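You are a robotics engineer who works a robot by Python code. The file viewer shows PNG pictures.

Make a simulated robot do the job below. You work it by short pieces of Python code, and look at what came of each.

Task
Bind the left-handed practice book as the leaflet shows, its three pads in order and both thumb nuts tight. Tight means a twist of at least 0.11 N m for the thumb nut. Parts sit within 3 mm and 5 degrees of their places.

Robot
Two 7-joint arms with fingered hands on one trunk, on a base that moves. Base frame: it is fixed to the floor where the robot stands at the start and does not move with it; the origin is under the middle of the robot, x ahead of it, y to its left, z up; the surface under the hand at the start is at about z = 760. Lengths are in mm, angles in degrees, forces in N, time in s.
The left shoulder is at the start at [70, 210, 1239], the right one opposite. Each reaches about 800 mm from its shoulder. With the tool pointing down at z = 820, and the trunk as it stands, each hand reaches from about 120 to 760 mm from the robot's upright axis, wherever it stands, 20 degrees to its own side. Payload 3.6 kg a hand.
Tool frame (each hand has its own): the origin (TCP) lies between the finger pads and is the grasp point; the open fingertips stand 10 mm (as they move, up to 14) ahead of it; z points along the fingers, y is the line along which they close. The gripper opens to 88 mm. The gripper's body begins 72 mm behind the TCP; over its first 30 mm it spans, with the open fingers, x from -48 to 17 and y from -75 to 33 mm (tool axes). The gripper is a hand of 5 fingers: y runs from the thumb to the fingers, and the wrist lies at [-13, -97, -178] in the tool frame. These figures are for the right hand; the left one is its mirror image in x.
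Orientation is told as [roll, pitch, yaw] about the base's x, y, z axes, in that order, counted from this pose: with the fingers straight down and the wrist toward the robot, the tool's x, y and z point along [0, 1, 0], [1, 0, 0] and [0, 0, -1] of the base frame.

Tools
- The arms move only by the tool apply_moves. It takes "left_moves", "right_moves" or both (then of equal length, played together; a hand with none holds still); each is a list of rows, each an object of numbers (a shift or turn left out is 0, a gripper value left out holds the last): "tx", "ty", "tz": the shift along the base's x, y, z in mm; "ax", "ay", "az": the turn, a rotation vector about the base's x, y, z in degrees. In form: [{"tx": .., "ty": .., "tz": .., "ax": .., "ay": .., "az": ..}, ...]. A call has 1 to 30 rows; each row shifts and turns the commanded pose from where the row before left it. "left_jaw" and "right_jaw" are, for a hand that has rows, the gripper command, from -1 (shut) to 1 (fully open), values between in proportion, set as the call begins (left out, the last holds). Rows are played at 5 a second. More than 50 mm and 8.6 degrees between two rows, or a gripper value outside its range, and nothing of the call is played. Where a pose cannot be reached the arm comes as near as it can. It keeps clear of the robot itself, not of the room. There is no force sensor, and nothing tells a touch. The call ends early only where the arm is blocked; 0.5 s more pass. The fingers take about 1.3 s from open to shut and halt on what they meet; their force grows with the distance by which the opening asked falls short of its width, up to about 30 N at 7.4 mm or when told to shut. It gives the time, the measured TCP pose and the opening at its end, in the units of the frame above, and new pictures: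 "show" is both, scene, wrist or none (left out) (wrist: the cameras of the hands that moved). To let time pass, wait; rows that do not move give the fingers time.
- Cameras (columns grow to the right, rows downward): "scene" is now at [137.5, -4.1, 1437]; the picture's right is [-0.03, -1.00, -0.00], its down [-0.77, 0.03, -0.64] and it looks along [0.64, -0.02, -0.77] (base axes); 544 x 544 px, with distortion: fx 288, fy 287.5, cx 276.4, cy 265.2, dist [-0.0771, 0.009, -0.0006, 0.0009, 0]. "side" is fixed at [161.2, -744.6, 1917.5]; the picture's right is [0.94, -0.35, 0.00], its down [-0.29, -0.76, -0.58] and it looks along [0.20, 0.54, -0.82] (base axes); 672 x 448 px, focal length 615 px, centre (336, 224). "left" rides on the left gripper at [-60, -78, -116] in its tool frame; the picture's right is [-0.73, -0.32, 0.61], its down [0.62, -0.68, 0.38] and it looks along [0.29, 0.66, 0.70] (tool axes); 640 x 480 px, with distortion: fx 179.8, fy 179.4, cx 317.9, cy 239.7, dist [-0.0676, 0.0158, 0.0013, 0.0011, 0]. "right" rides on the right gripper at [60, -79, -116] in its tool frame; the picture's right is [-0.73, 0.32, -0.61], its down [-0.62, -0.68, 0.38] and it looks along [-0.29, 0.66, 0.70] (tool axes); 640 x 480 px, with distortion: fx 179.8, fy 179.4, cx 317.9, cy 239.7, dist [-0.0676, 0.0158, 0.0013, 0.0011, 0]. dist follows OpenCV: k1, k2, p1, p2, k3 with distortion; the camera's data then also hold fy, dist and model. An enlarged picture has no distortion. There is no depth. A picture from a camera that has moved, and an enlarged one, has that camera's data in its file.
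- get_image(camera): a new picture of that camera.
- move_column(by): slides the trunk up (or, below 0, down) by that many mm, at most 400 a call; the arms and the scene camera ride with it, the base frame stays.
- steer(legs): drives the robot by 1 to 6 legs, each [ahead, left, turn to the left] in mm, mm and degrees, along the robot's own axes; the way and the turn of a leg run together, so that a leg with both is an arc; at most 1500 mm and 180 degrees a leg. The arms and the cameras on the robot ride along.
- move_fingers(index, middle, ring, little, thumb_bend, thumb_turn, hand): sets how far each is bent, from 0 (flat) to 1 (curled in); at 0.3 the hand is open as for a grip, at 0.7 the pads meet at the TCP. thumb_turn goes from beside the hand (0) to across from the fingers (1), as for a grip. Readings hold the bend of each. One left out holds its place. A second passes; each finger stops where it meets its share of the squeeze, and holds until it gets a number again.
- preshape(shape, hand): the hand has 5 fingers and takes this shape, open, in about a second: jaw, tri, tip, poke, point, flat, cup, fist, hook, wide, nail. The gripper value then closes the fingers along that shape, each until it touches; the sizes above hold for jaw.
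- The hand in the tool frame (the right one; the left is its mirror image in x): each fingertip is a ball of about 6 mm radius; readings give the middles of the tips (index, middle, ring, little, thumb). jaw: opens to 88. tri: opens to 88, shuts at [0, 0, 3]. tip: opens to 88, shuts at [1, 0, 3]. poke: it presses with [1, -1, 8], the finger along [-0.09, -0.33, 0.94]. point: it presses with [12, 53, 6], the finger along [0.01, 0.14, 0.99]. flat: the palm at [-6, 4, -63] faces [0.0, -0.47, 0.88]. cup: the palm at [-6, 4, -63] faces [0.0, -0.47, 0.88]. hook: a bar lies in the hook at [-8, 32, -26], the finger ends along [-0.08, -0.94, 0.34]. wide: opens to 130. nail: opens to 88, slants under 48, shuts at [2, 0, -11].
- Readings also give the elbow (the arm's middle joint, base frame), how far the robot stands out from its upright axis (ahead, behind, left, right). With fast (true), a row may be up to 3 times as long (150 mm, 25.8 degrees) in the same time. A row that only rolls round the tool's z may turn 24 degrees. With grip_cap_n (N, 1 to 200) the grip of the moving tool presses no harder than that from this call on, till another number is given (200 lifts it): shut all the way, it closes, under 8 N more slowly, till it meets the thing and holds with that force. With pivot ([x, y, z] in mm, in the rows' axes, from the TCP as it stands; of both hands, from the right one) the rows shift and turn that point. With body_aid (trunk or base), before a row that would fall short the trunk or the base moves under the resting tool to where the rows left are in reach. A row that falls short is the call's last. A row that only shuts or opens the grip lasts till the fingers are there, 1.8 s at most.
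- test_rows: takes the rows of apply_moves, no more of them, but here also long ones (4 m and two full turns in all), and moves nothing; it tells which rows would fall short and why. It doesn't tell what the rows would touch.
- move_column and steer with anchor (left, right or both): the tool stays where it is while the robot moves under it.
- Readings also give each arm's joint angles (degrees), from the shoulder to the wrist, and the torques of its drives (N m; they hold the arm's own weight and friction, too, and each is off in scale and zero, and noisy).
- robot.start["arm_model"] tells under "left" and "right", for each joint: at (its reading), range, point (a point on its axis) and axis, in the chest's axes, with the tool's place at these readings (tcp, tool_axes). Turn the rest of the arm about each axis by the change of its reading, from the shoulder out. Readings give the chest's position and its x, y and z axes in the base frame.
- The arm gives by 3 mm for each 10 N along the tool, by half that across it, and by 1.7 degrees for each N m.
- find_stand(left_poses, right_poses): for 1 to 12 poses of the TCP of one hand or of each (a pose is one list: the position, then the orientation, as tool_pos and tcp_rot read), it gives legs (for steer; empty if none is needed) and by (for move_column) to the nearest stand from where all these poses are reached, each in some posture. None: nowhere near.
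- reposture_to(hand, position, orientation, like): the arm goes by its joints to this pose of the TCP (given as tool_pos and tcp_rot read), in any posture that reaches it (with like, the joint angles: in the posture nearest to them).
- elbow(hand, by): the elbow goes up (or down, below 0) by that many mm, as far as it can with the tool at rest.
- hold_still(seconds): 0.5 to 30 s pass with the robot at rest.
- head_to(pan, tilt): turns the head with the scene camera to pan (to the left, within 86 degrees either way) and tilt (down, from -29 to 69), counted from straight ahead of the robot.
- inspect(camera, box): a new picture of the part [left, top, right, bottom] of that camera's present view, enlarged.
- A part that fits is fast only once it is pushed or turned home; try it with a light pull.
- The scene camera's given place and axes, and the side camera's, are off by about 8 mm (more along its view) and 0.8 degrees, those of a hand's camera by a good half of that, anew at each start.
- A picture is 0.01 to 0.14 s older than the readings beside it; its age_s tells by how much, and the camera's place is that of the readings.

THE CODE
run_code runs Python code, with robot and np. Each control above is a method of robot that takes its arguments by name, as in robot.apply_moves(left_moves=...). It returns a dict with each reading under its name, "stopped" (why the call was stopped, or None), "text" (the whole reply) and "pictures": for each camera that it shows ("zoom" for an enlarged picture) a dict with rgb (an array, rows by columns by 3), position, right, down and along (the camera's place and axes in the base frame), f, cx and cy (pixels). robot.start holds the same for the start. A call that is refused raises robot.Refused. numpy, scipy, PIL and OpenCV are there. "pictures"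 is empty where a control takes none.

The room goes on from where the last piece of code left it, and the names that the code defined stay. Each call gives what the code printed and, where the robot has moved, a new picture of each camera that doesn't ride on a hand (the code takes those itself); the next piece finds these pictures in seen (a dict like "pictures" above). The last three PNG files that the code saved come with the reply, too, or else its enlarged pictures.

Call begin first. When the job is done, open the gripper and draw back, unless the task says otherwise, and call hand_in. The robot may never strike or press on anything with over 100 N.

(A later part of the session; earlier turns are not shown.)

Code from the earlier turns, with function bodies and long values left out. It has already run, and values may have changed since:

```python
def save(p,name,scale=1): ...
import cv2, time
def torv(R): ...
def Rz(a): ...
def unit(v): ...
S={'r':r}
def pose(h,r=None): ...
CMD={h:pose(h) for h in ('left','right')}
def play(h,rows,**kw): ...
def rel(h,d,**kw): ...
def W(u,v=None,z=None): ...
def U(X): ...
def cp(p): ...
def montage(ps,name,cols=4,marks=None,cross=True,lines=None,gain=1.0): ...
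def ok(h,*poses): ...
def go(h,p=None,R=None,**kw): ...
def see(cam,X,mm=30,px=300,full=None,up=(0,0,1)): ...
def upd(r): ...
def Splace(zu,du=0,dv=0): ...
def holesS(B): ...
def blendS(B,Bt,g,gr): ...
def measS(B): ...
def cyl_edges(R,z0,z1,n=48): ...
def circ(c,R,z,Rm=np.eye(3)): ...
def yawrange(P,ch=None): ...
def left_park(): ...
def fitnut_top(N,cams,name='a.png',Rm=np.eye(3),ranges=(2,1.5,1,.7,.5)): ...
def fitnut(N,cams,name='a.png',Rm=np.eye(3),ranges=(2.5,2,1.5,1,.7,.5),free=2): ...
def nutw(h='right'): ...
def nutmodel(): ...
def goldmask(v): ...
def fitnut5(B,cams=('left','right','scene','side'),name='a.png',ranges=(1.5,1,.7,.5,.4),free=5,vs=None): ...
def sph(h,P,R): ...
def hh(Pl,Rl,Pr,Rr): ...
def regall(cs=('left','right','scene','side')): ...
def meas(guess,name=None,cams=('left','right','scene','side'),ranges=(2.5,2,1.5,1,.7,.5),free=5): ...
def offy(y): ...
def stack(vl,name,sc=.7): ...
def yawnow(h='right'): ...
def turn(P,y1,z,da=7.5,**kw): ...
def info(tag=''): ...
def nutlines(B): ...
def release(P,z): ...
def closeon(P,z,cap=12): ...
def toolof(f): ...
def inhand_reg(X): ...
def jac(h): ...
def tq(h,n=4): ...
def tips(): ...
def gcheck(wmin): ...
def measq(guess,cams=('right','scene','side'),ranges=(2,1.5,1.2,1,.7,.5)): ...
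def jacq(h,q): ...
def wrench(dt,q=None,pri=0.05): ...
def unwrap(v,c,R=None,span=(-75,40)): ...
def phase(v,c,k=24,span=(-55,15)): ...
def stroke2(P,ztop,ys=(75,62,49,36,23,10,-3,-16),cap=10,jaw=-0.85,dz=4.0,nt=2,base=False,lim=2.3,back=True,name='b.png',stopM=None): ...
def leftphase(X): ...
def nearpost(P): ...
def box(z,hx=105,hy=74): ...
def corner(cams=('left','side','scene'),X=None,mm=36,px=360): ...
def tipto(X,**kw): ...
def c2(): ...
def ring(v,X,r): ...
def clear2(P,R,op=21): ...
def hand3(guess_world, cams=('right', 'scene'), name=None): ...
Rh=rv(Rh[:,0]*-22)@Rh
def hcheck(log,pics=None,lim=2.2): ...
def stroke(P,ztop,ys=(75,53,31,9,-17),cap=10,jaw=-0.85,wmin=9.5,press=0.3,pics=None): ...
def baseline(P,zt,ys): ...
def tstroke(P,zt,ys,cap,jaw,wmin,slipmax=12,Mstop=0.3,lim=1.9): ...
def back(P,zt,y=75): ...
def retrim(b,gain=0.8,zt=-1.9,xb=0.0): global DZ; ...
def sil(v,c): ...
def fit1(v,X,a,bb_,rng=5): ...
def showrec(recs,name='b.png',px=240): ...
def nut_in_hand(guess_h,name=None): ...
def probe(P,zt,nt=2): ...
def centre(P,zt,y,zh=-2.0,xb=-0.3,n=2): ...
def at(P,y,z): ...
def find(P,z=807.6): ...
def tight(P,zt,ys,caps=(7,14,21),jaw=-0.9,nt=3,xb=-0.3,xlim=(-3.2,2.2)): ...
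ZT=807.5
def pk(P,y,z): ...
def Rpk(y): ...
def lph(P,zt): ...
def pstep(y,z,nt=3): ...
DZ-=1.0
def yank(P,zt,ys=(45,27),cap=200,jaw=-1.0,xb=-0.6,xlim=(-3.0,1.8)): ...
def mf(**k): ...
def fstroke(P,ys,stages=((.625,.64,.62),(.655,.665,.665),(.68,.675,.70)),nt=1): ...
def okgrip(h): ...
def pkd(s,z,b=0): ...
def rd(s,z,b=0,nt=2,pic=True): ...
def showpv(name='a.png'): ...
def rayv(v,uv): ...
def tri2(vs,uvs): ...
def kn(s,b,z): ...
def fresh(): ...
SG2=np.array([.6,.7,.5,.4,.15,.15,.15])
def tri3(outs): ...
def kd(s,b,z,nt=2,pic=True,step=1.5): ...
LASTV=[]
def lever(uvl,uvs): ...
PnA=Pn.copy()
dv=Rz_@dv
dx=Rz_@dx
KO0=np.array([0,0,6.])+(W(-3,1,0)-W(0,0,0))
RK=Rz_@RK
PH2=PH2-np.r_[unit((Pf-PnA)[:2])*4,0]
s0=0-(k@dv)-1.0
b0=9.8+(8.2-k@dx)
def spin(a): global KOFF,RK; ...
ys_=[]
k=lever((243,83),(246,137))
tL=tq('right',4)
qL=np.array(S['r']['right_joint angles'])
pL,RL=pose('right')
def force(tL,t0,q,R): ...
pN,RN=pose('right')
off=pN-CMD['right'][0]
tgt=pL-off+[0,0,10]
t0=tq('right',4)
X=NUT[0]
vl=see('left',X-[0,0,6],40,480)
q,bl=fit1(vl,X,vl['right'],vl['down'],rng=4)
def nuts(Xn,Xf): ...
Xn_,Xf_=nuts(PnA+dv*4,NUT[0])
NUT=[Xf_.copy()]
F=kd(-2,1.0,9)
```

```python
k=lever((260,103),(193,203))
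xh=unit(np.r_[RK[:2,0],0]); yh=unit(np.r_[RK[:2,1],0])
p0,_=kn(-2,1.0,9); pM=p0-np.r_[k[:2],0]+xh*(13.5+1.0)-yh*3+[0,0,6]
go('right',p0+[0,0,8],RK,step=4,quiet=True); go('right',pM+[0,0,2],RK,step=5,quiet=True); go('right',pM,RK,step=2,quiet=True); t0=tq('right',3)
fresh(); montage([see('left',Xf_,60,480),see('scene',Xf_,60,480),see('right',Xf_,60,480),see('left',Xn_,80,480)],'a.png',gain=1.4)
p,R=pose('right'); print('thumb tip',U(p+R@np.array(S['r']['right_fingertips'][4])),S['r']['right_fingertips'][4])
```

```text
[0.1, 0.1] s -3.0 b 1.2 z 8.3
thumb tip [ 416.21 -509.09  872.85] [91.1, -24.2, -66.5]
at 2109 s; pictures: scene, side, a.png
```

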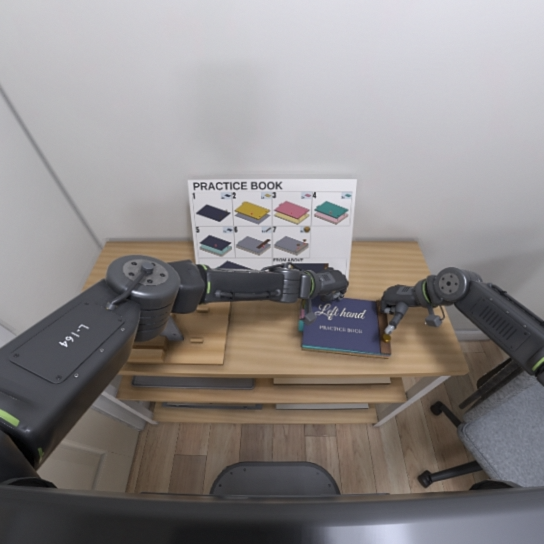

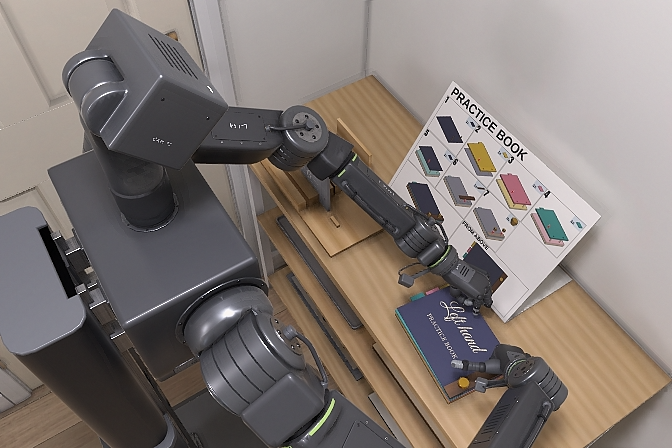

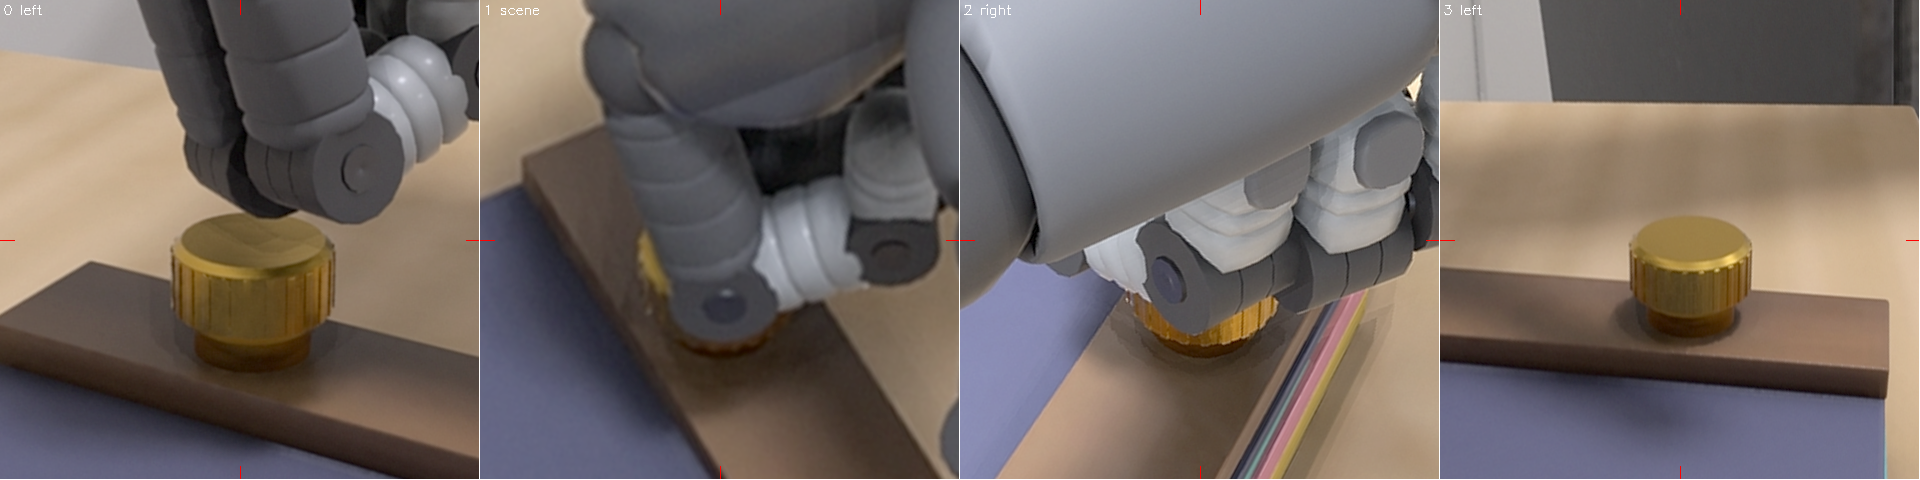

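```python
go('left',PH2+W(-8,35,0)-W(0,0,0)+[0,0,820],Rh,step=10,quiet=True)
go('right',pM-[0,0,12],RK,step=2,quiet=True)
def Fnow(t0): 
    t=tq('right',2); return U(force(t,t0,np.array(S['r']['right_joint angles']),pose('right')[1])).round(1)
print(Fnow(t0))
mv=lambda a,b: W(a,b,0)-W(0,0,0)
go('right',pM-[0,0,12]+mv(16,13),RK,step=2,quiet=True); print(Fnow(t0))
fresh(); montage([see('left',Xf_+mv(12,10),70,480),see('scene',Xf_+mv(12,10),70,480),see('scene',Xn_+mv(12,6),70,480)],'a.png',gain=1.4)
def nut1(X):
    X=np.r_[X[:2],ZT]
    for it in range(2):
        vsn=see('scene',X-[0,0,6],54,500); q,b2=fit1(vsn,X,np.array([1.,0,0]),np.array([0,1.,0]),rng=9 if it==0 else 3); X=b2[0]
    print(round(q),U(X).round(1)); return X
Xn_=nut1(Xn_+mv(12,5))
```

```text
[ -0.9  -0.2 -15.4]
[-1.8  1.9 -7.1]
115 [ 434.2 -530.4  807.5]
at 2116 s; pictures: scene, side, a.png
```

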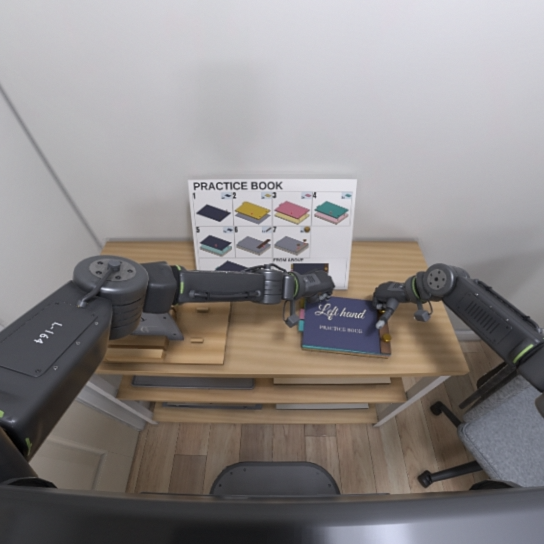

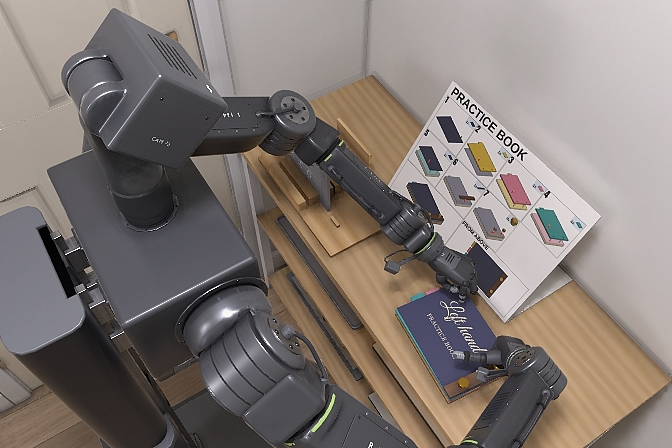

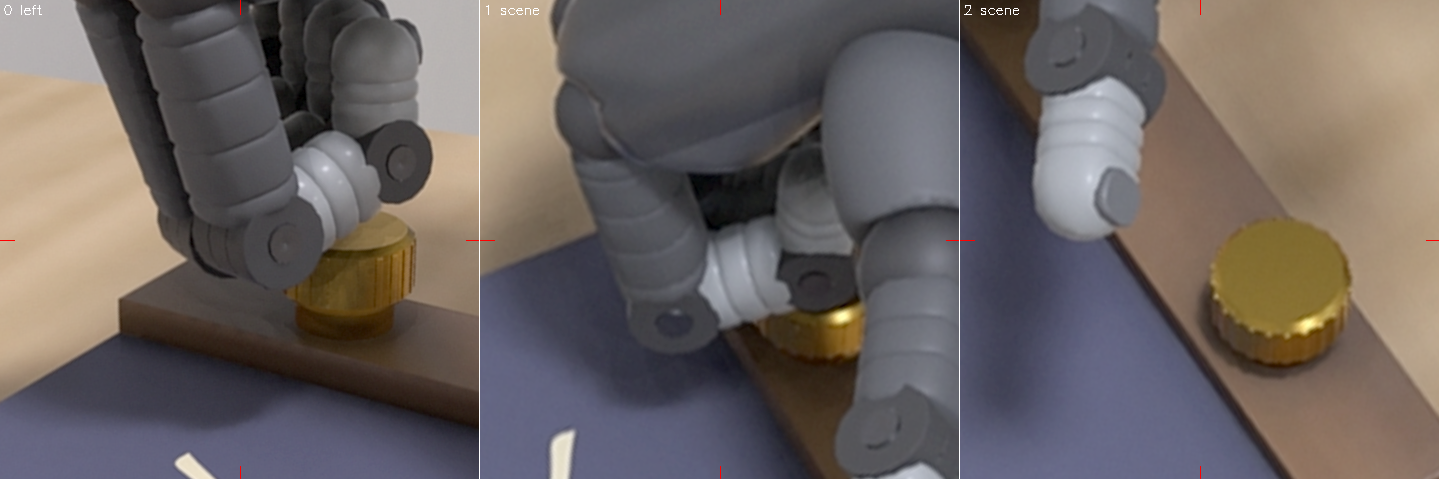

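```python
rel('right',[0,0,25],step=4,quiet=True); rel('right',[0,0,40],step=10,quiet=True)
upd(robot.preshape(shape='tri',hand='right'))
play('right',[dict(tx=0)]*4,right_jaw=-0.25,grip_cap_n=6)
Pf=np.r_[Xf_[:2],802.3]
go('right',*at(Pf,45,ZT+45),step=12,astep=5); go('right',*at(Pf,45,ZT+14),step=8)
upd(robot.hold_still(seconds=0.5)); fresh()
b,vs=find(Pf); Pf=np.r_[b[0][:2],802.3]
montage(vs,'a.png',lines=nutlines(b),gain=1.3); print(inhand_reg(b[0]).round(1),S['r']['right_fingertips'])
```

```text
right pos [616.7, -424.6, 859.5] rpy [0.3, 0.0, 57.4] w 32.5 q [27.2, 55.1, -39.5, 92.7, 75.8, -51.2, -28.4] elb [322.8, -659.0, 1082.0] t 2123.5 
right pos [616.5, -425.4, 828.9] rpy [0.1, -0.2, 57.5] w 32.5 q [25.6, 52.5, -40.3, 88.3, 75.5, -48.2, -32.2] elb [321.6, -654.0, 1067.1] t 2124.8 
[(111, array([ 513.78, -540.24,  807.6 ])), (126, array([ 514.17, -540.38,  807.6 ]))] [ 514.17 -540.3   807.35] 265
[ 1.4 -2.2 20. ] [[6.9, 21.5, 3.0], [-7.4, 21.9, 2.8], [-20.9, -6.5, -45.5], [-29.7, -7.8, -52.0], [0.3, -23.3, 3.2]]
at 2125 s; pictures: scene, side, a.png
```

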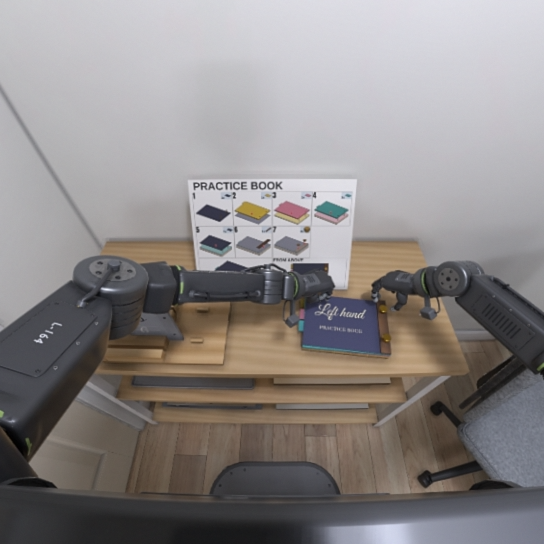

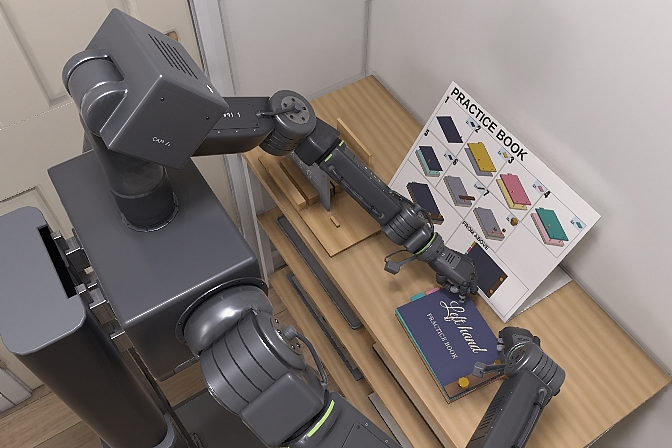

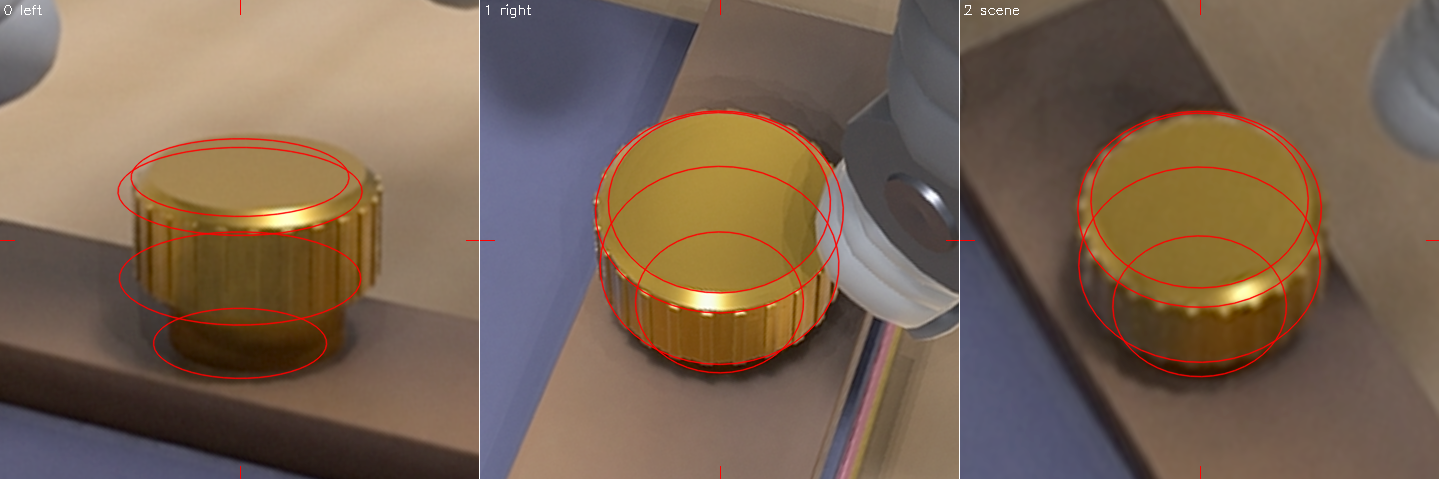

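```python
go('right',*at(Pf,45,ZT-DZ+2),step=4,quiet=True)
Pf=centre(Pf,ZT,45,xb=-0.5,n=2)
play('right',[dict(tx=0)]*3,right_jaw=-0.75,grip_cap_n=6); print(S['r']['right_grip_width'])
tg=W(546,-510,802.3); pa=Pf.copy()
for f_ in (0.5,1.0):
    Pc=pa+(tg-pa)*f_; go('right',*at(Pc,45+4*f_,ZT-DZ),step=2.5,quiet=True); upd(robot.hold_still(seconds=0.5)); fresh(); regall(('scene',))
    Xn_=nut1(Xn_+mv(14,6)); print(S['r']['right_grip_width'])
release(Pc,ZT-DZ); go('right',*at(Pc,49,ZT+16),step=5,quiet=True); upd(robot.hold_still(seconds=0.5)); fresh()
b,vs=find(Pc); Xf_=b[0]; Xn_=nut1(Xn_); print('ang %.1f'%np.degrees(np.arctan2(*(U(Xf_-Xn_)[[1,0]]))))
```

```text
trim h [ 1.8 -2.9 -1.8] h3 [ 1.9 -2.9 -1.6] DZ 7.9 off75 [0.8 1.6]
  trim h [-0.7  0.4 -1.9] h3 [-0.7  0.4 -1.8] DZ 7.6 off75 [0.7 1.9]
16.9
117 [ 450.  -523.3  807.5]
15.2
116 [ 466.  -515.   807.5]
14.4
[(116, array([ 545.9 , -510.89,  807.6 ])), (128, array([ 546.23, -511.13,  807.6 ]))] [ 546.29 -511.06  807.3 ] 267
118 [ 465.9 -515.1  807.5]
ang 2.9
at 2141 s; pictures: scene, side, 8656_zoom.png, 8658_zoom.png, 8660_zoom.png
```

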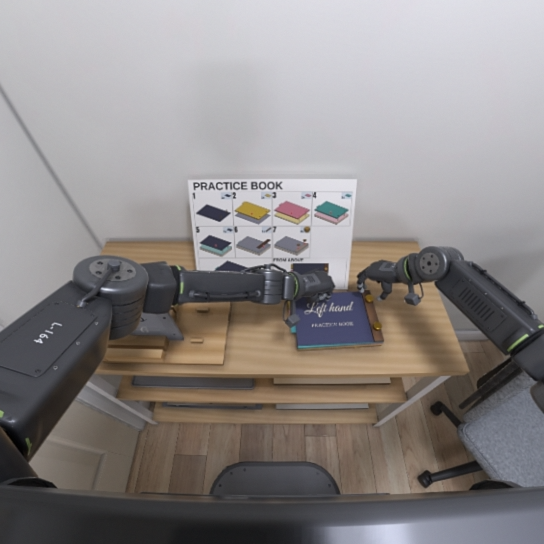

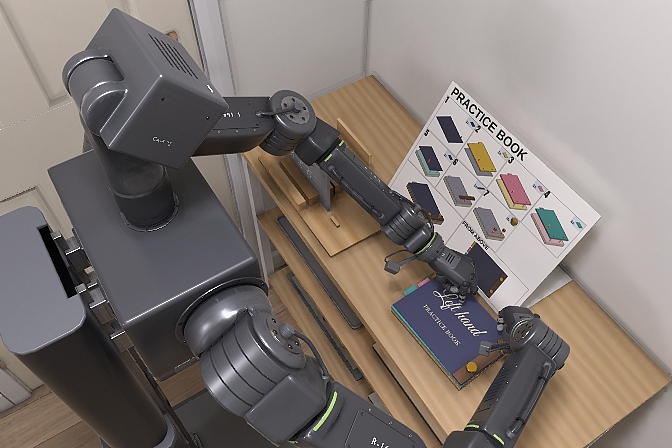

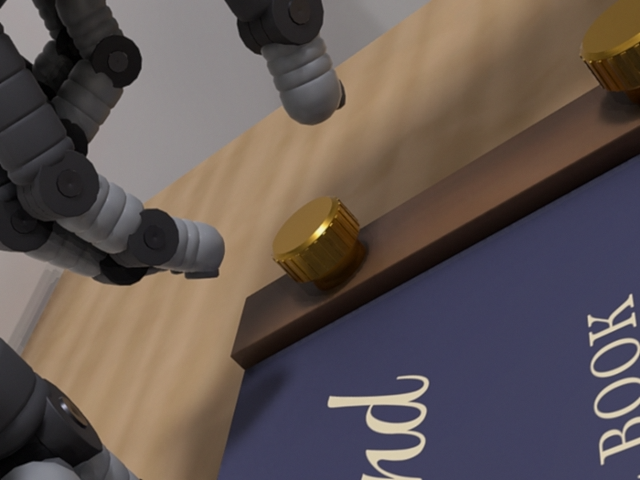

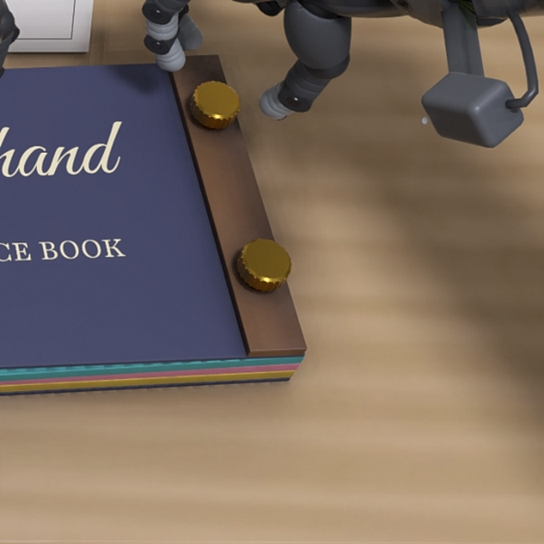

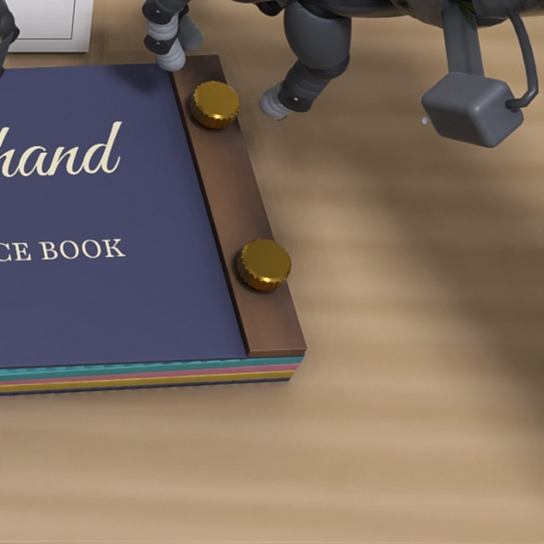

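```python
go('right',*at(Pc,49,ZT+55),step=10,quiet=True)
upd(robot.preshape(shape='fist',hand='right'))
for i in range(2): r=upd(robot.move_fingers(hand='right',thumb_turn=0.0,thumb_bend=0.3))
print(r['right_fingertips'],r['right_bend'])
Xf_=nut1(Xf_); Pn=np.r_[Xf_[:2],802.3]; spin(0)
ub_=unit(np.r_[(Xf_-Xn_)[:2],0]); vb_=np.cross([0,0,1.],ub_)
PH2=np.r_[(Xf_+ub_*17+vb_*108)[:2],0]; print(U(PH2))
for p_ in (kn(-10,9,45),kn(0,9,-20),kn(28,9,-20)): ok('right',p_)
ok('left',(PH2+[0,0,815],Rh),(PH2+[0,0,783],Rh))
go('left',PH2+[0,0,815],Rh,step=12,quiet=True); go('left',PH2+[0,0,798],Rh,step=5,quiet=True); go('left',PH2+[0,0,783.5],Rh,step=2.5)
go('right',*kn(-10,9,45),step=15,astep=4); go('right',*kn(-10,9,16),step=6,quiet=True)
BS={}
for s in (-6,0,8,16,24):
    go('right',*kn(s,9,15),step=3,quiet=True); BS[s]=tq('right',3)
fresh(); regall(('scene',))
NUT=[np.r_[Pn[:2],ZT]]; PV=[]
go('right',*kn(-5,9.7,13),step=4,quiet=True)
F=kd(-1,9.7,10,step=2)
montage([LASTV[0],LASTV[2]],'b.png',gain=1.5)
```

```text
[[4.5, -4.2, -49.0], [-8.4, -6.3, -48.1], [-21.1, -8.0, -51.7], [-31.0, -8.9, -56.8], [38.3, -46.5, -4.1]] [1.0, 1.0, 1.0, 1.0, 0.34, 0.7]
121 [ 546.  -510.8  807.5]
[ 557.14 -402.07    0.  ]
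left pos [629.7, -277.8, 794.3] rpy [-0.4, -22.6, -53.1] w 0.0 q [64.9, -0.6, -118.2, 46.8, 30.1, 11.3, 52.8] elb [354.2, -8.7, 1097.4] t 2151.2 
right pos [649.7, -399.5, 823.7] rpy [6.0, 4.7, 84.8] w 68.3 q [45.8, 35.7, -46.7, 55.9, 86.7, -73.0, -69.0] elb [397.3, -566.3, 1070.4] t 2153.2 
s -1.0 b  9.7 z  10.0 N  0.0 Ft -0.1 Fx  0.0 | ph 10.4 (0.7) q 101 113 nut [ 0.6 -2.9]
at 2173 s; pictures: scene, side, b.png
```

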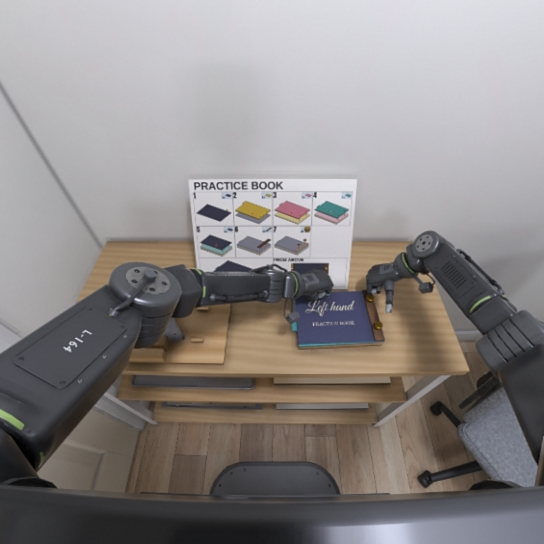

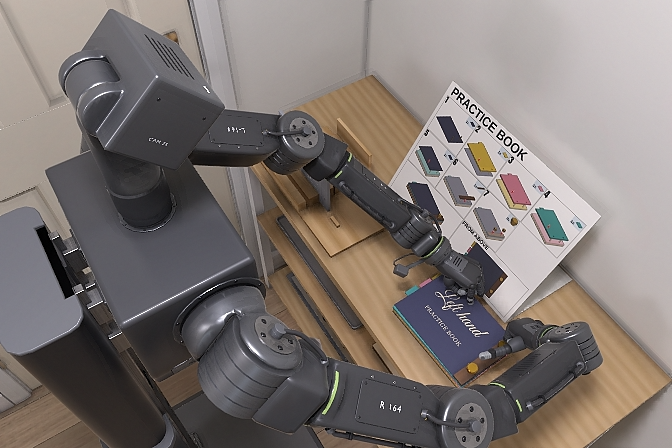

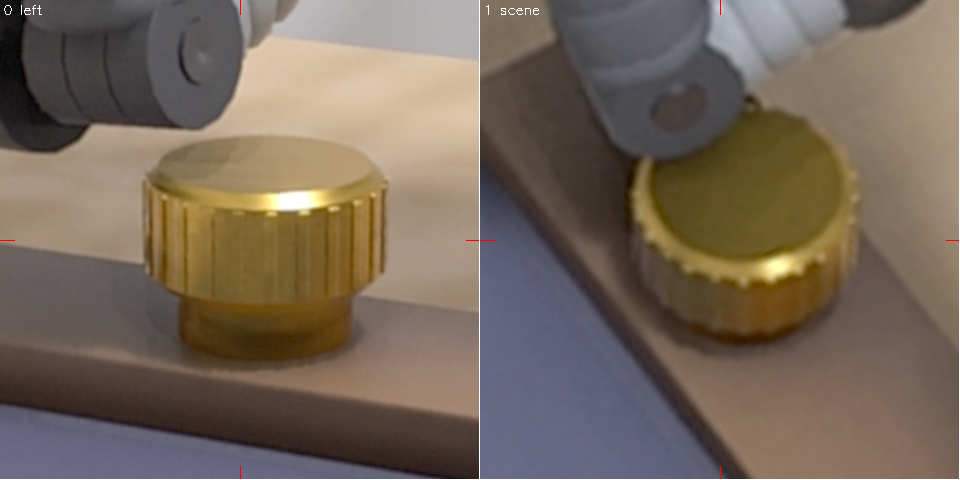

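```python
k=lever((198,54),(200,106))
s0=-1-(k@dv)-1.5; b0=9.7+(8.2-k@dx); z0_=k[2]-10; print(s0,b0,z0_, 'thumb',S['r']['right_fingertips'][4])
PV=[]
go('right',*kn(s0-4,b0,12),step=3,quiet=True)
for z in (7,-6,-14,-19.5):
    F=kd(s0,b0,z-z0_,step=2)
    if F[0]>48: break
zP=z-z0_
showpv()
montage([LASTV[0],LASTV[2]],'b.png',gain=1.5)
```

```text
[0.1, 0.1] s -5.4 b 9.5 z 9.0
2.858077971464102 8.442830913511434 -1.0120638339313928 thumb [91.1, -23.8, -67.1]
s  2.9 b  8.4 z   8.0 N -0.1 Ft  0.1 Fx -0.0 | ph 10.4 (0.6) q 110 104 nut [ 0.6 -3. ]
s  2.9 b  8.4 z  -5.0 N 24.7 Ft  1.9 Fx  4.2 | ph 11.0 (0.7) q 110 100 nut [ 0.6 -3.1]
s  2.9 b  8.4 z -13.0 N 39.9 Ft  6.3 Fx  6.5 | ph 10.7 (0.6) q 109 104 nut [ 0.7 -3.4]
s  2.9 b  8.4 z -18.5 N 48.1 Ft 10.8 Fx  8.1 | ph 11.0 (0.6) q 112 102 nut [ 0.8 -3.3]
at 2183 s; pictures: scene, side, a.png, b.png
```

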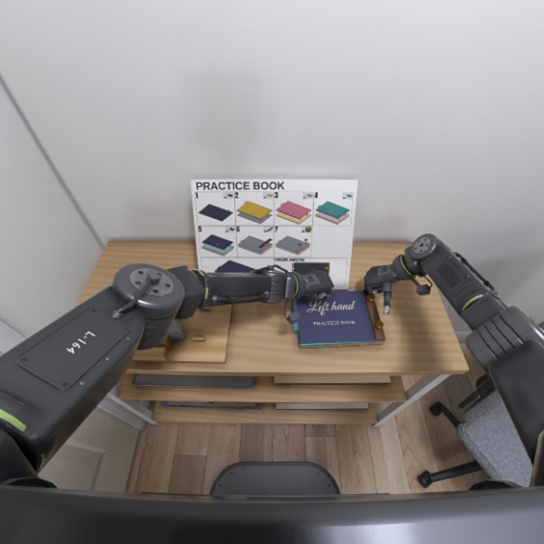

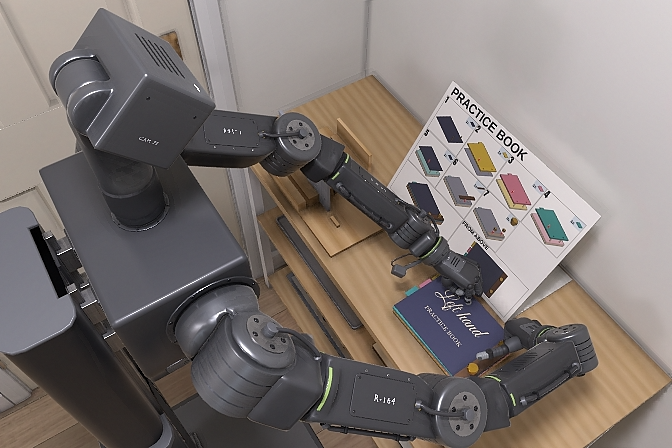

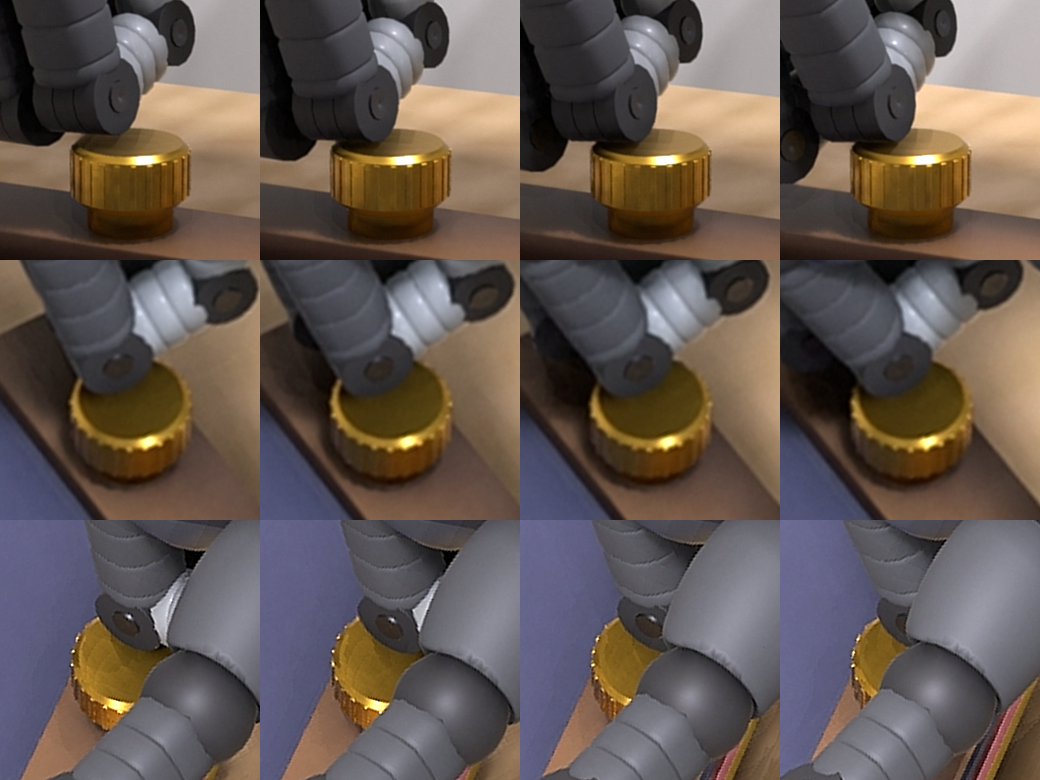

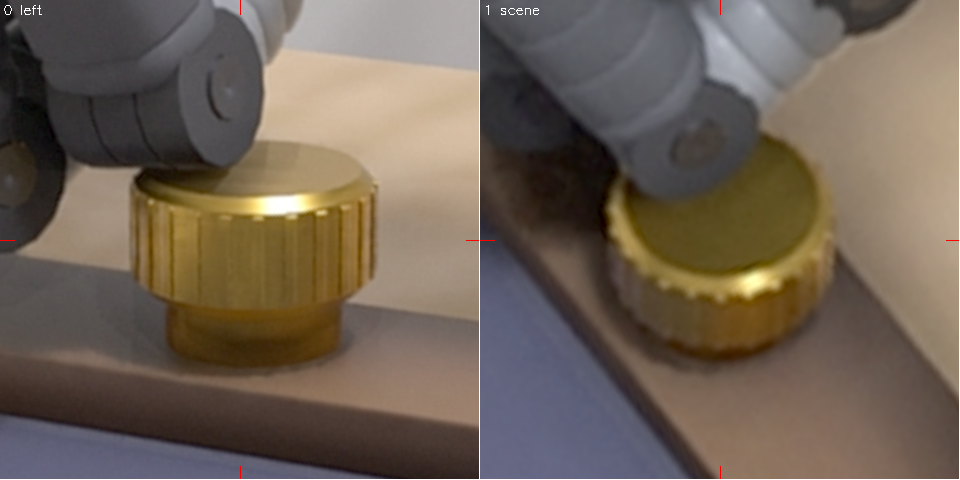

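```python
k=lever((226,90),(218,145))
PV=[]
for s in (6,11,15,19,22,25):
    F=kd(s0+s,b0-0.3,zP+0.5,step=1)
    if F[0]<35 or F[0]>60 or F[1]>19.3: break
sP=s0+s
showpv(); montage([LASTV[0],LASTV[2]],'b.png',gain=1.5)
```

```text
[0.0, 0.0] s -1.6 b 8.4 z 5.8
STOPPED stopped in row 7 (right hand): the arm was blocked; the commanded pose is now the measured one
Traceback (most recent call last):
  File "code213", line 4, in kd
    go('right',*kn(s,b,z),step=step,quiet=True); t=tq('right',nt); ks=sorted(BS); base=np.array([np.interp(s,ks,[BS[k][j] for k in ks]) for j in range(7)])
    ~~^^^^^^^^^^^^^^^^^^^^^^^^^^^^^^^^^^^^^^^^^
  File "code21", line 18, in go
    ok(h,(p,R)); return goto(h,p,R,**kw)
                        ~~~~^^^^^^^^^^^^
  File "code6", line 38, in goto
    r=play(h,mkrows(p0,Ra,p,R,step,astep),**kw)
  File "code6", line 32, in play
    print('STOPPED',r['stopped']); sync(h); raise RuntimeError(r['stopped'])
                                            ^^^^^^^^^^^^^^^^^^^^^^^^^^^^^^^^
RuntimeError: stopped in row 7 (right hand): the arm was blocked; the commanded pose is now the measured one
at 2185 s; pictures: scene, side
```

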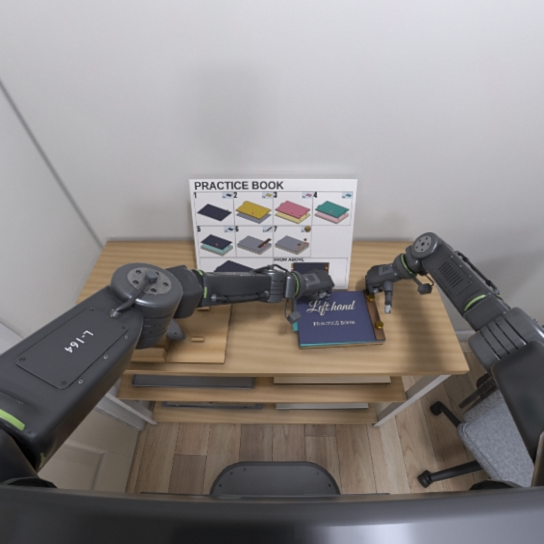

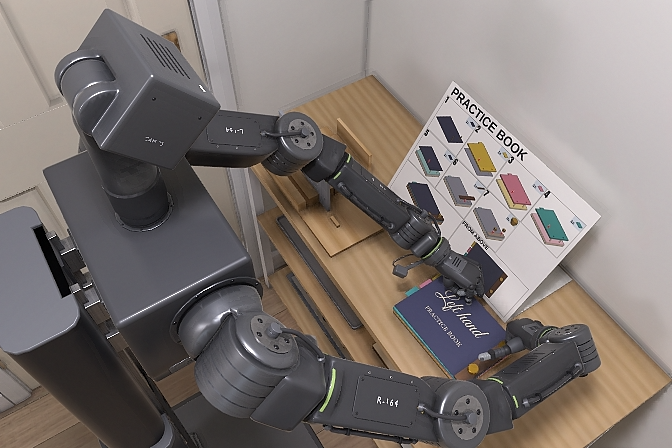

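```python
print(S['r']['text'][:600])
t=tq('right',2); ks=sorted(BS); base=np.array([np.interp(3,ks,[BS[k][j] for k in ks]) for j in range(7)]); print(U(force(t,base,np.array(S['r']['right_joint angles']),pose('right')[1])).round(1))
fresh(); v1=[see('left',NUT[0],50,400),see('scene',NUT[0],50,400)]
rel('right',[0,0,18],step=2.5,quiet=True); t=tq('right',2); print(U(force(t,base,np.array(S['r']['right_joint angles']),pose('right')[1])).round(1))
fresh(); montage(v1+[see('left',NUT[0],50,400),see('scene',NUT[0],50,400)],'a.png',gain=1.4)
p,R=pose('right'); print(U(p-CMD['right'][0]).round(1),torv(R@CMD['right'][1].T).round(2),torv(RK@CMD['right'][1].T).round(2))
```

```text
time: 2184.9
left_tool_pos: [629.1, -282.4, 792.5]
left_tcp_rot: [-0.7, -23.1, -53.4]
left_grip_width: 0.0
left_shape: poke
left_bend: [0.71, 0.93, 0.95, 0.96, 1.0, 1.0]
left_fingertips: [[-2.4, -2.4, 3.0], [8.0, -3.0, -40.4], [21.2, -6.3, -45.8], [31.8, -7.2, -52.2], [-5.0, -3.3, -34.0]]
left_joint angles: [64.6, -0.6, -117.5, 46.8, 30.0, 11.4, 52.3]
left_joint torques: [9.5, 0.66, 0.02, -1.36, -0.31, -1.27, -0.14]
left_elbow: [354.2, -9.2, 1091.7]
right_tool_pos: [656.2, -409.7, 781.8]
right_tcp_rot: [5.6, 3.8, 85.0]
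right_grip_width: 76.5
right_shape: fingers
right_bend: [1.0, 1.0, 1.0, 1.0
[-4.   3.1 -3.8]
[ 0.2  0.3 -0.3]
[-1.3  2.1 -5.1] [ 0.22  0.18 -0.01] [-1.13  0.53 -0.91]
at 2189 s; pictures: scene, side, a.png
```

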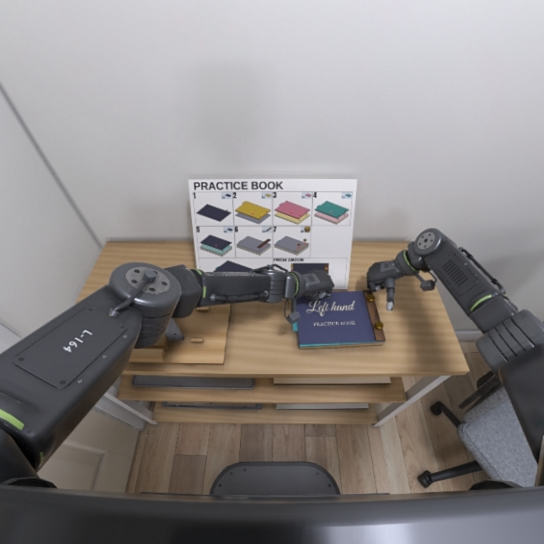

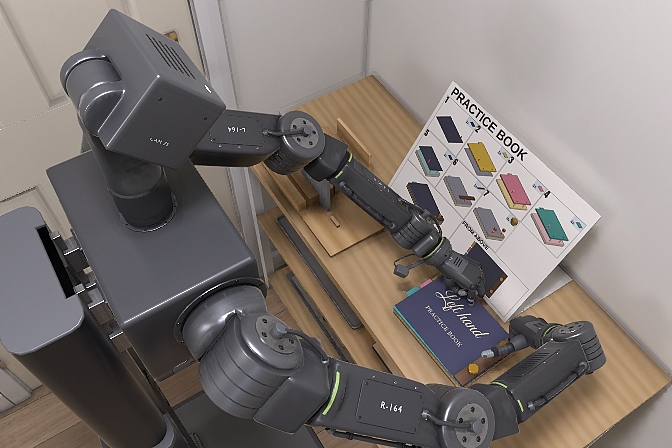

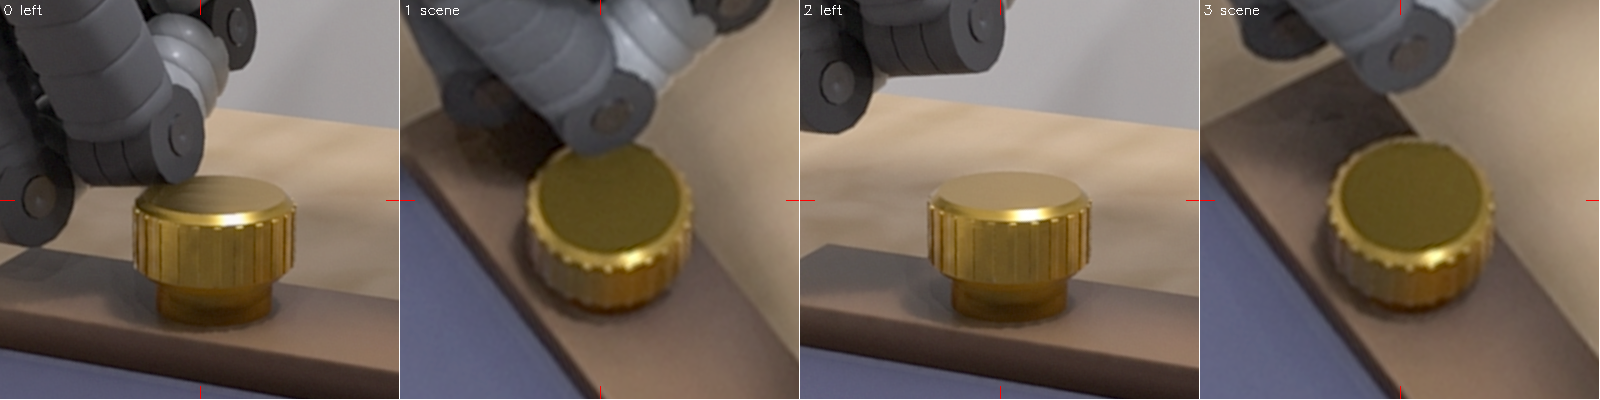

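```python
rel('right',[0,0,35],step=6,quiet=True)
r=upd(robot.move_fingers(hand='right',index=0.85,middle=0.85,ring=0.85,little=0.85)); r=upd(robot.move_fingers(hand='right',index=1.0,middle=1.0,ring=1.0,little=1.0)); print(r['right_fingertips'],r['right_bend'])
r=upd(robot.hold_still(seconds=1.0)); print(r['right_fingertips'])
offs=[]
for d in ([0,0,2],[2,0,0],[-2,0,-2]):
    rel('right',d,quiet=True); p,R=pose('right'); offs.append(p-CMD['right'][0])
off=np.mean(offs,0); print(off.round(1))
# old bookkeeping had true = cmd + KO0 (about); keep that convention
CMD['right']=(CMD['right'][0]+off-KO0,CMD['right'][1])
go('right',*kn(s0-4,b0,30),step=6,astep=2,quiet=True); go('right',*kn(s0-4,b0,14),step=4,quiet=True)
PV=[]; F=kd(s0,b0,12,step=2)
montage([LASTV[0],LASTV[2]],'b.png',gain=1.5)
```

```text
[[3.9, -5.8, -47.4], [-7.9, -6.3, -47.5], [-19.7, -5.1, -47.9], [-27.0, -7.5, -52.6], [91.1, -23.8, -67.1]] [0.99, 1.0, 0.96, 0.98, 0.34, 0.02]
[[3.6, -3.5, -49.8], [-7.9, -6.3, -47.5], [-21.4, -5.5, -50.2], [-26.9, -6.6, -55.3], [91.1, -23.8, -67.1]]
[-1.8  1.3 -3.7]
s  2.9 b  8.4 z  12.0 N -0.1 Ft  0.2 Fx  0.2 | ph 11.1 (0.2) q 95 106 nut [ 1.  -5.2]
at 2203 s; pictures: scene, side, b.png
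```

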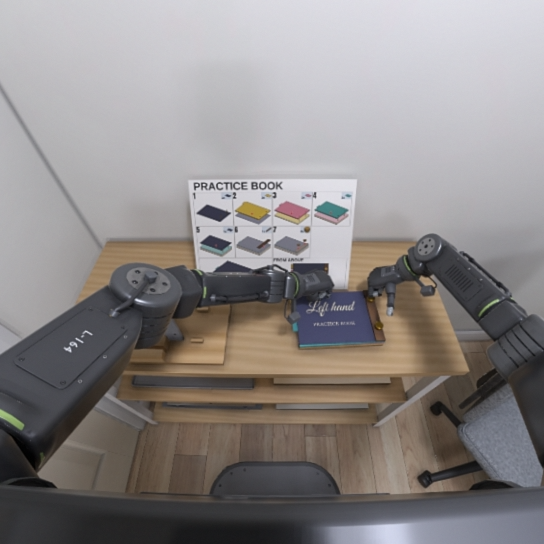

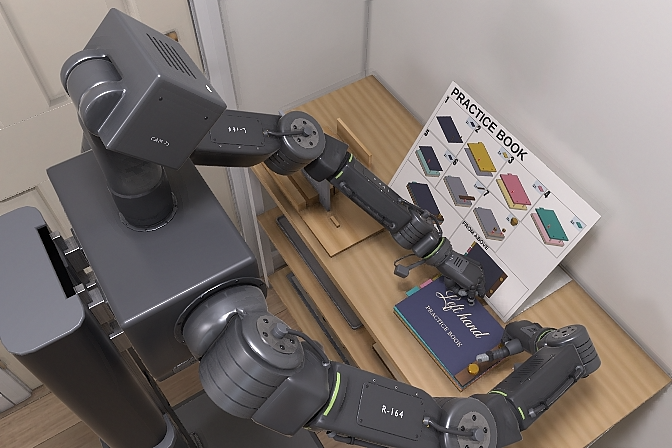

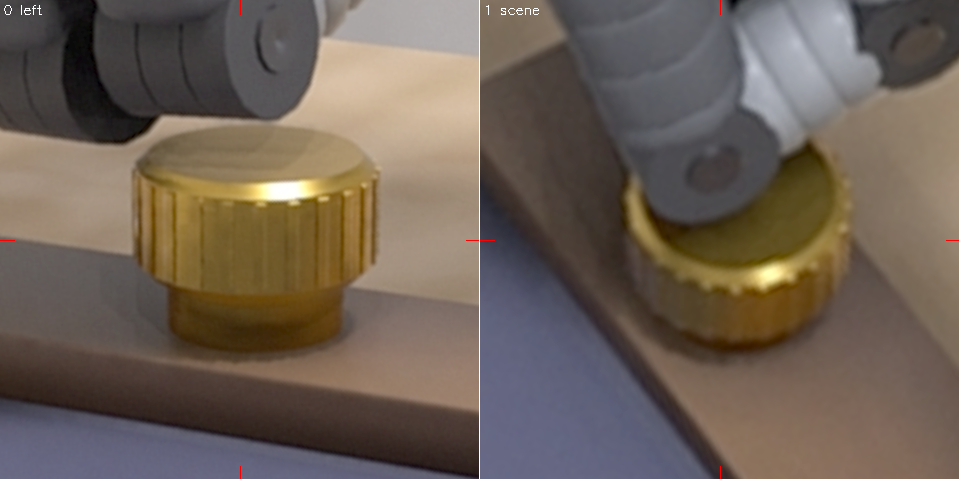

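```python
go('right',*kn(s0,b0+4,13),step=3,quiet=True)
go('left',PH2+[0,0,802],Rh,step=2.5,quiet=True); upd(robot.preshape(shape='poke',hand='left')); print(S['r']['left_fingertips'][0])
go('left',PH2+[0,0,786],Rh,step=2.5,quiet=True); print(S['r']['left_fingertips'][0])
def lfit(X):
    vl=see('left',X-[0,0,6],40,480); q,bl=fit1(vl,X,vl['right'],vl['down'],rng=4)
    if q<102:
        X2=bl[0]; vl=see('left',X2-[0,0,6],40,480); q2,bl=fit1(vl,X2,vl['right'],vl['down'],rng=4); q=q2
    return vl,q,bl
def kpic():
    fresh(); X=NUT[0]; vl,q,bl=lfit(X); ph,sg_=phase(vl,bl[0],span=(-45,45))
    vsn=see('scene',X-[0,0,6],44,480); q2,b2=fit1(vsn,X,np.array([1.,0,0]),np.array([0,1.,0]),rng=4)
    if q2>60: NUT[0]=b2[0]
    PV.append([see('left',bl[0]+[0,0,2],44,260),see('scene',b2[0]+[0,0,2],44,260)]); LASTV[:]=[vl,bl,vsn,b2]; PHS.append(ph)
    return ' | ph %.1f (%.1f) q %d %d nut %s'%(ph,sg_,q,q2,U(b2[0]-np.r_[Pn[:2],ZT])[:2].round(1))
PHS=[]
upd(robot.hold_still(seconds=0.5)); print(kpic())
def showlast():
    ims=[]
    for vv,bb in ((LASTV[0],LASTV[1]),(LASTV[2],LASTV[3])):
        montage([vv],'t.png',lines=nutlines(bb)[:1],gain=1.5); ims.append(cv2.imread('t.png')[...,::-1])
    import os; os.remove('t.png'); save(np.hstack(ims),'b.png')
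showlast()
```

```text
[-1.8, 1.4, 3.0]
[-1.8, 1.4, 3.0]
 | ph 10.2 (0.6) q 112 108 nut [ 0.8 -5.4]
at 2209 s; pictures: scene, side, b.png
```

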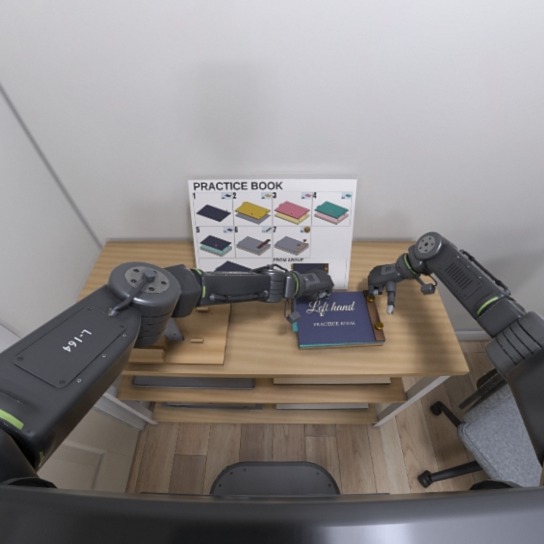

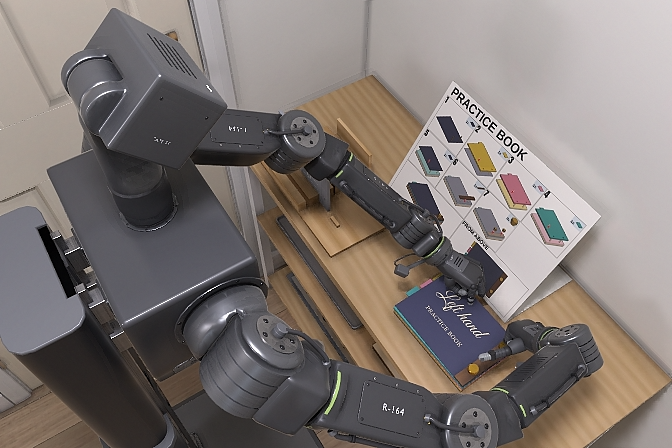

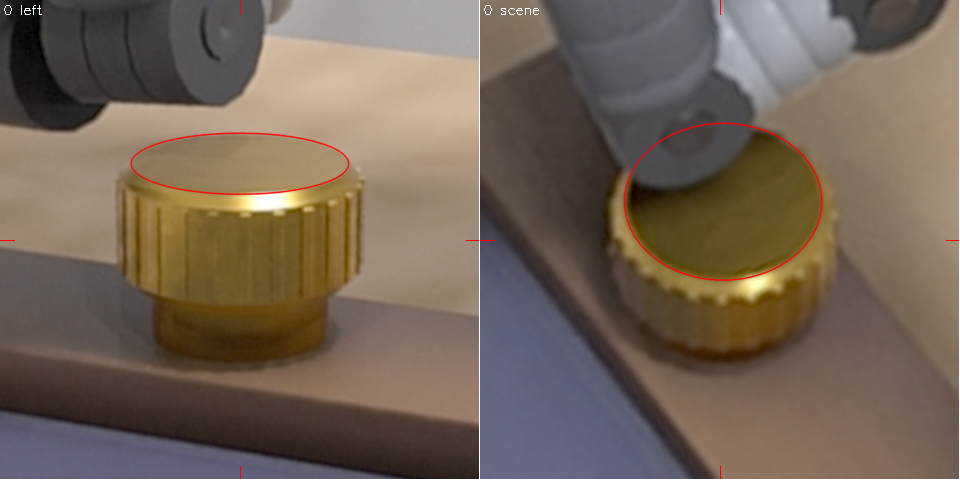

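```python
k=lever((222,32),(210,133))
s1=s0-(k@dv)-1.8; b1=b0+4+(8.3-k@dx); z1=k[2]-13; print(s1,b1,z1)
def kforce(s):
    t=tq('right',2); ks=sorted(BS); base=np.array([np.interp(s,ks,[BS[k][j] for k in ks]) for j in range(7)])
    return force(t,base,np.array(S['r']['right_joint angles']),pose('right')[1])
def kd(s,b,z,pic=True,step=1.5,a=0):
    p,R=kn(s,b,z)
    if a: c=np.r_[AX[0][:2],0]; p=c+Rz(a)@(p-c); R=Rz(a)@R
    go('right',p,R,step=step,astep=1.5,quiet=True); F=kforce(s); d_,x_=Rz(a)@dv,Rz(a)@dx
    s_='a %3d s %4.1f b %4.1f z %5.1f N %4.1f Ft %4.1f Fx %4.1f'%(a,s,b,z,-F[2],F@d_,F@x_)
    if pic: s_+=kpic()
    print(s_); FL[:]=[F]; return np.array([-F[2],F@d_,F@x_])
AX=[NUT[0].copy()]; FL=[]; PV=[]; PHS=[]
go('right',*kn(s1-4,b1,11-z1),step=3,quiet=True)
for ds,z in ((0,7),(0,0),(2,-6),(7,-11),(13,-14.5),(18,-15.5)):
    F=kd(s1+ds,b1-0.02*ds,z-z1,step=1.5)
    if F[0]>46 or F[1]>18: break
showpv(); showlast()
```

```text
[0.2, 0.2] s -3.1 b 6.1 z 11.1
4.1503769903548235 14.615623798900746 -1.9295193473529935
a   0 s  4.2 b 14.6 z   8.9 N  0.0 Ft  0.1 Fx  0.1 | ph 10.0 (0.6) q 111 112 nut [ 0.8 -5.4]
a   0 s  4.2 b 14.6 z   1.9 N 11.7 Ft -1.1 Fx  1.6 | ph 10.0 (0.6) q 110 101 nut [ 0.9 -5.2]
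a   0 s  6.2 b 14.6 z  -4.1 N 24.2 Ft  2.1 Fx  3.1 | ph 10.6 (0.6) q 109 104 nut [ 1.  -5.3]
a   0 s 11.2 b 14.5 z  -9.1 N 34.4 Ft  5.6 Fx  1.8 | ph 10.6 (0.6) q 110 105 nut [ 1.  -5.7]
a   0 s 17.2 b 14.4 z -12.6 N 41.7 Ft  9.5 Fx -0.1 | ph 9.9 (0.6) q 110 106 nut [ 0.5 -6.6]
a   0 s 22.2 b 14.3 z -13.6 N 44.2 Ft  7.7 Fx -1.2 | ph 9.5 (0.7) q 112 107 nut [ 0.  -7.1]
at 2224 s; pictures: scene, side, a.png, b.png
```

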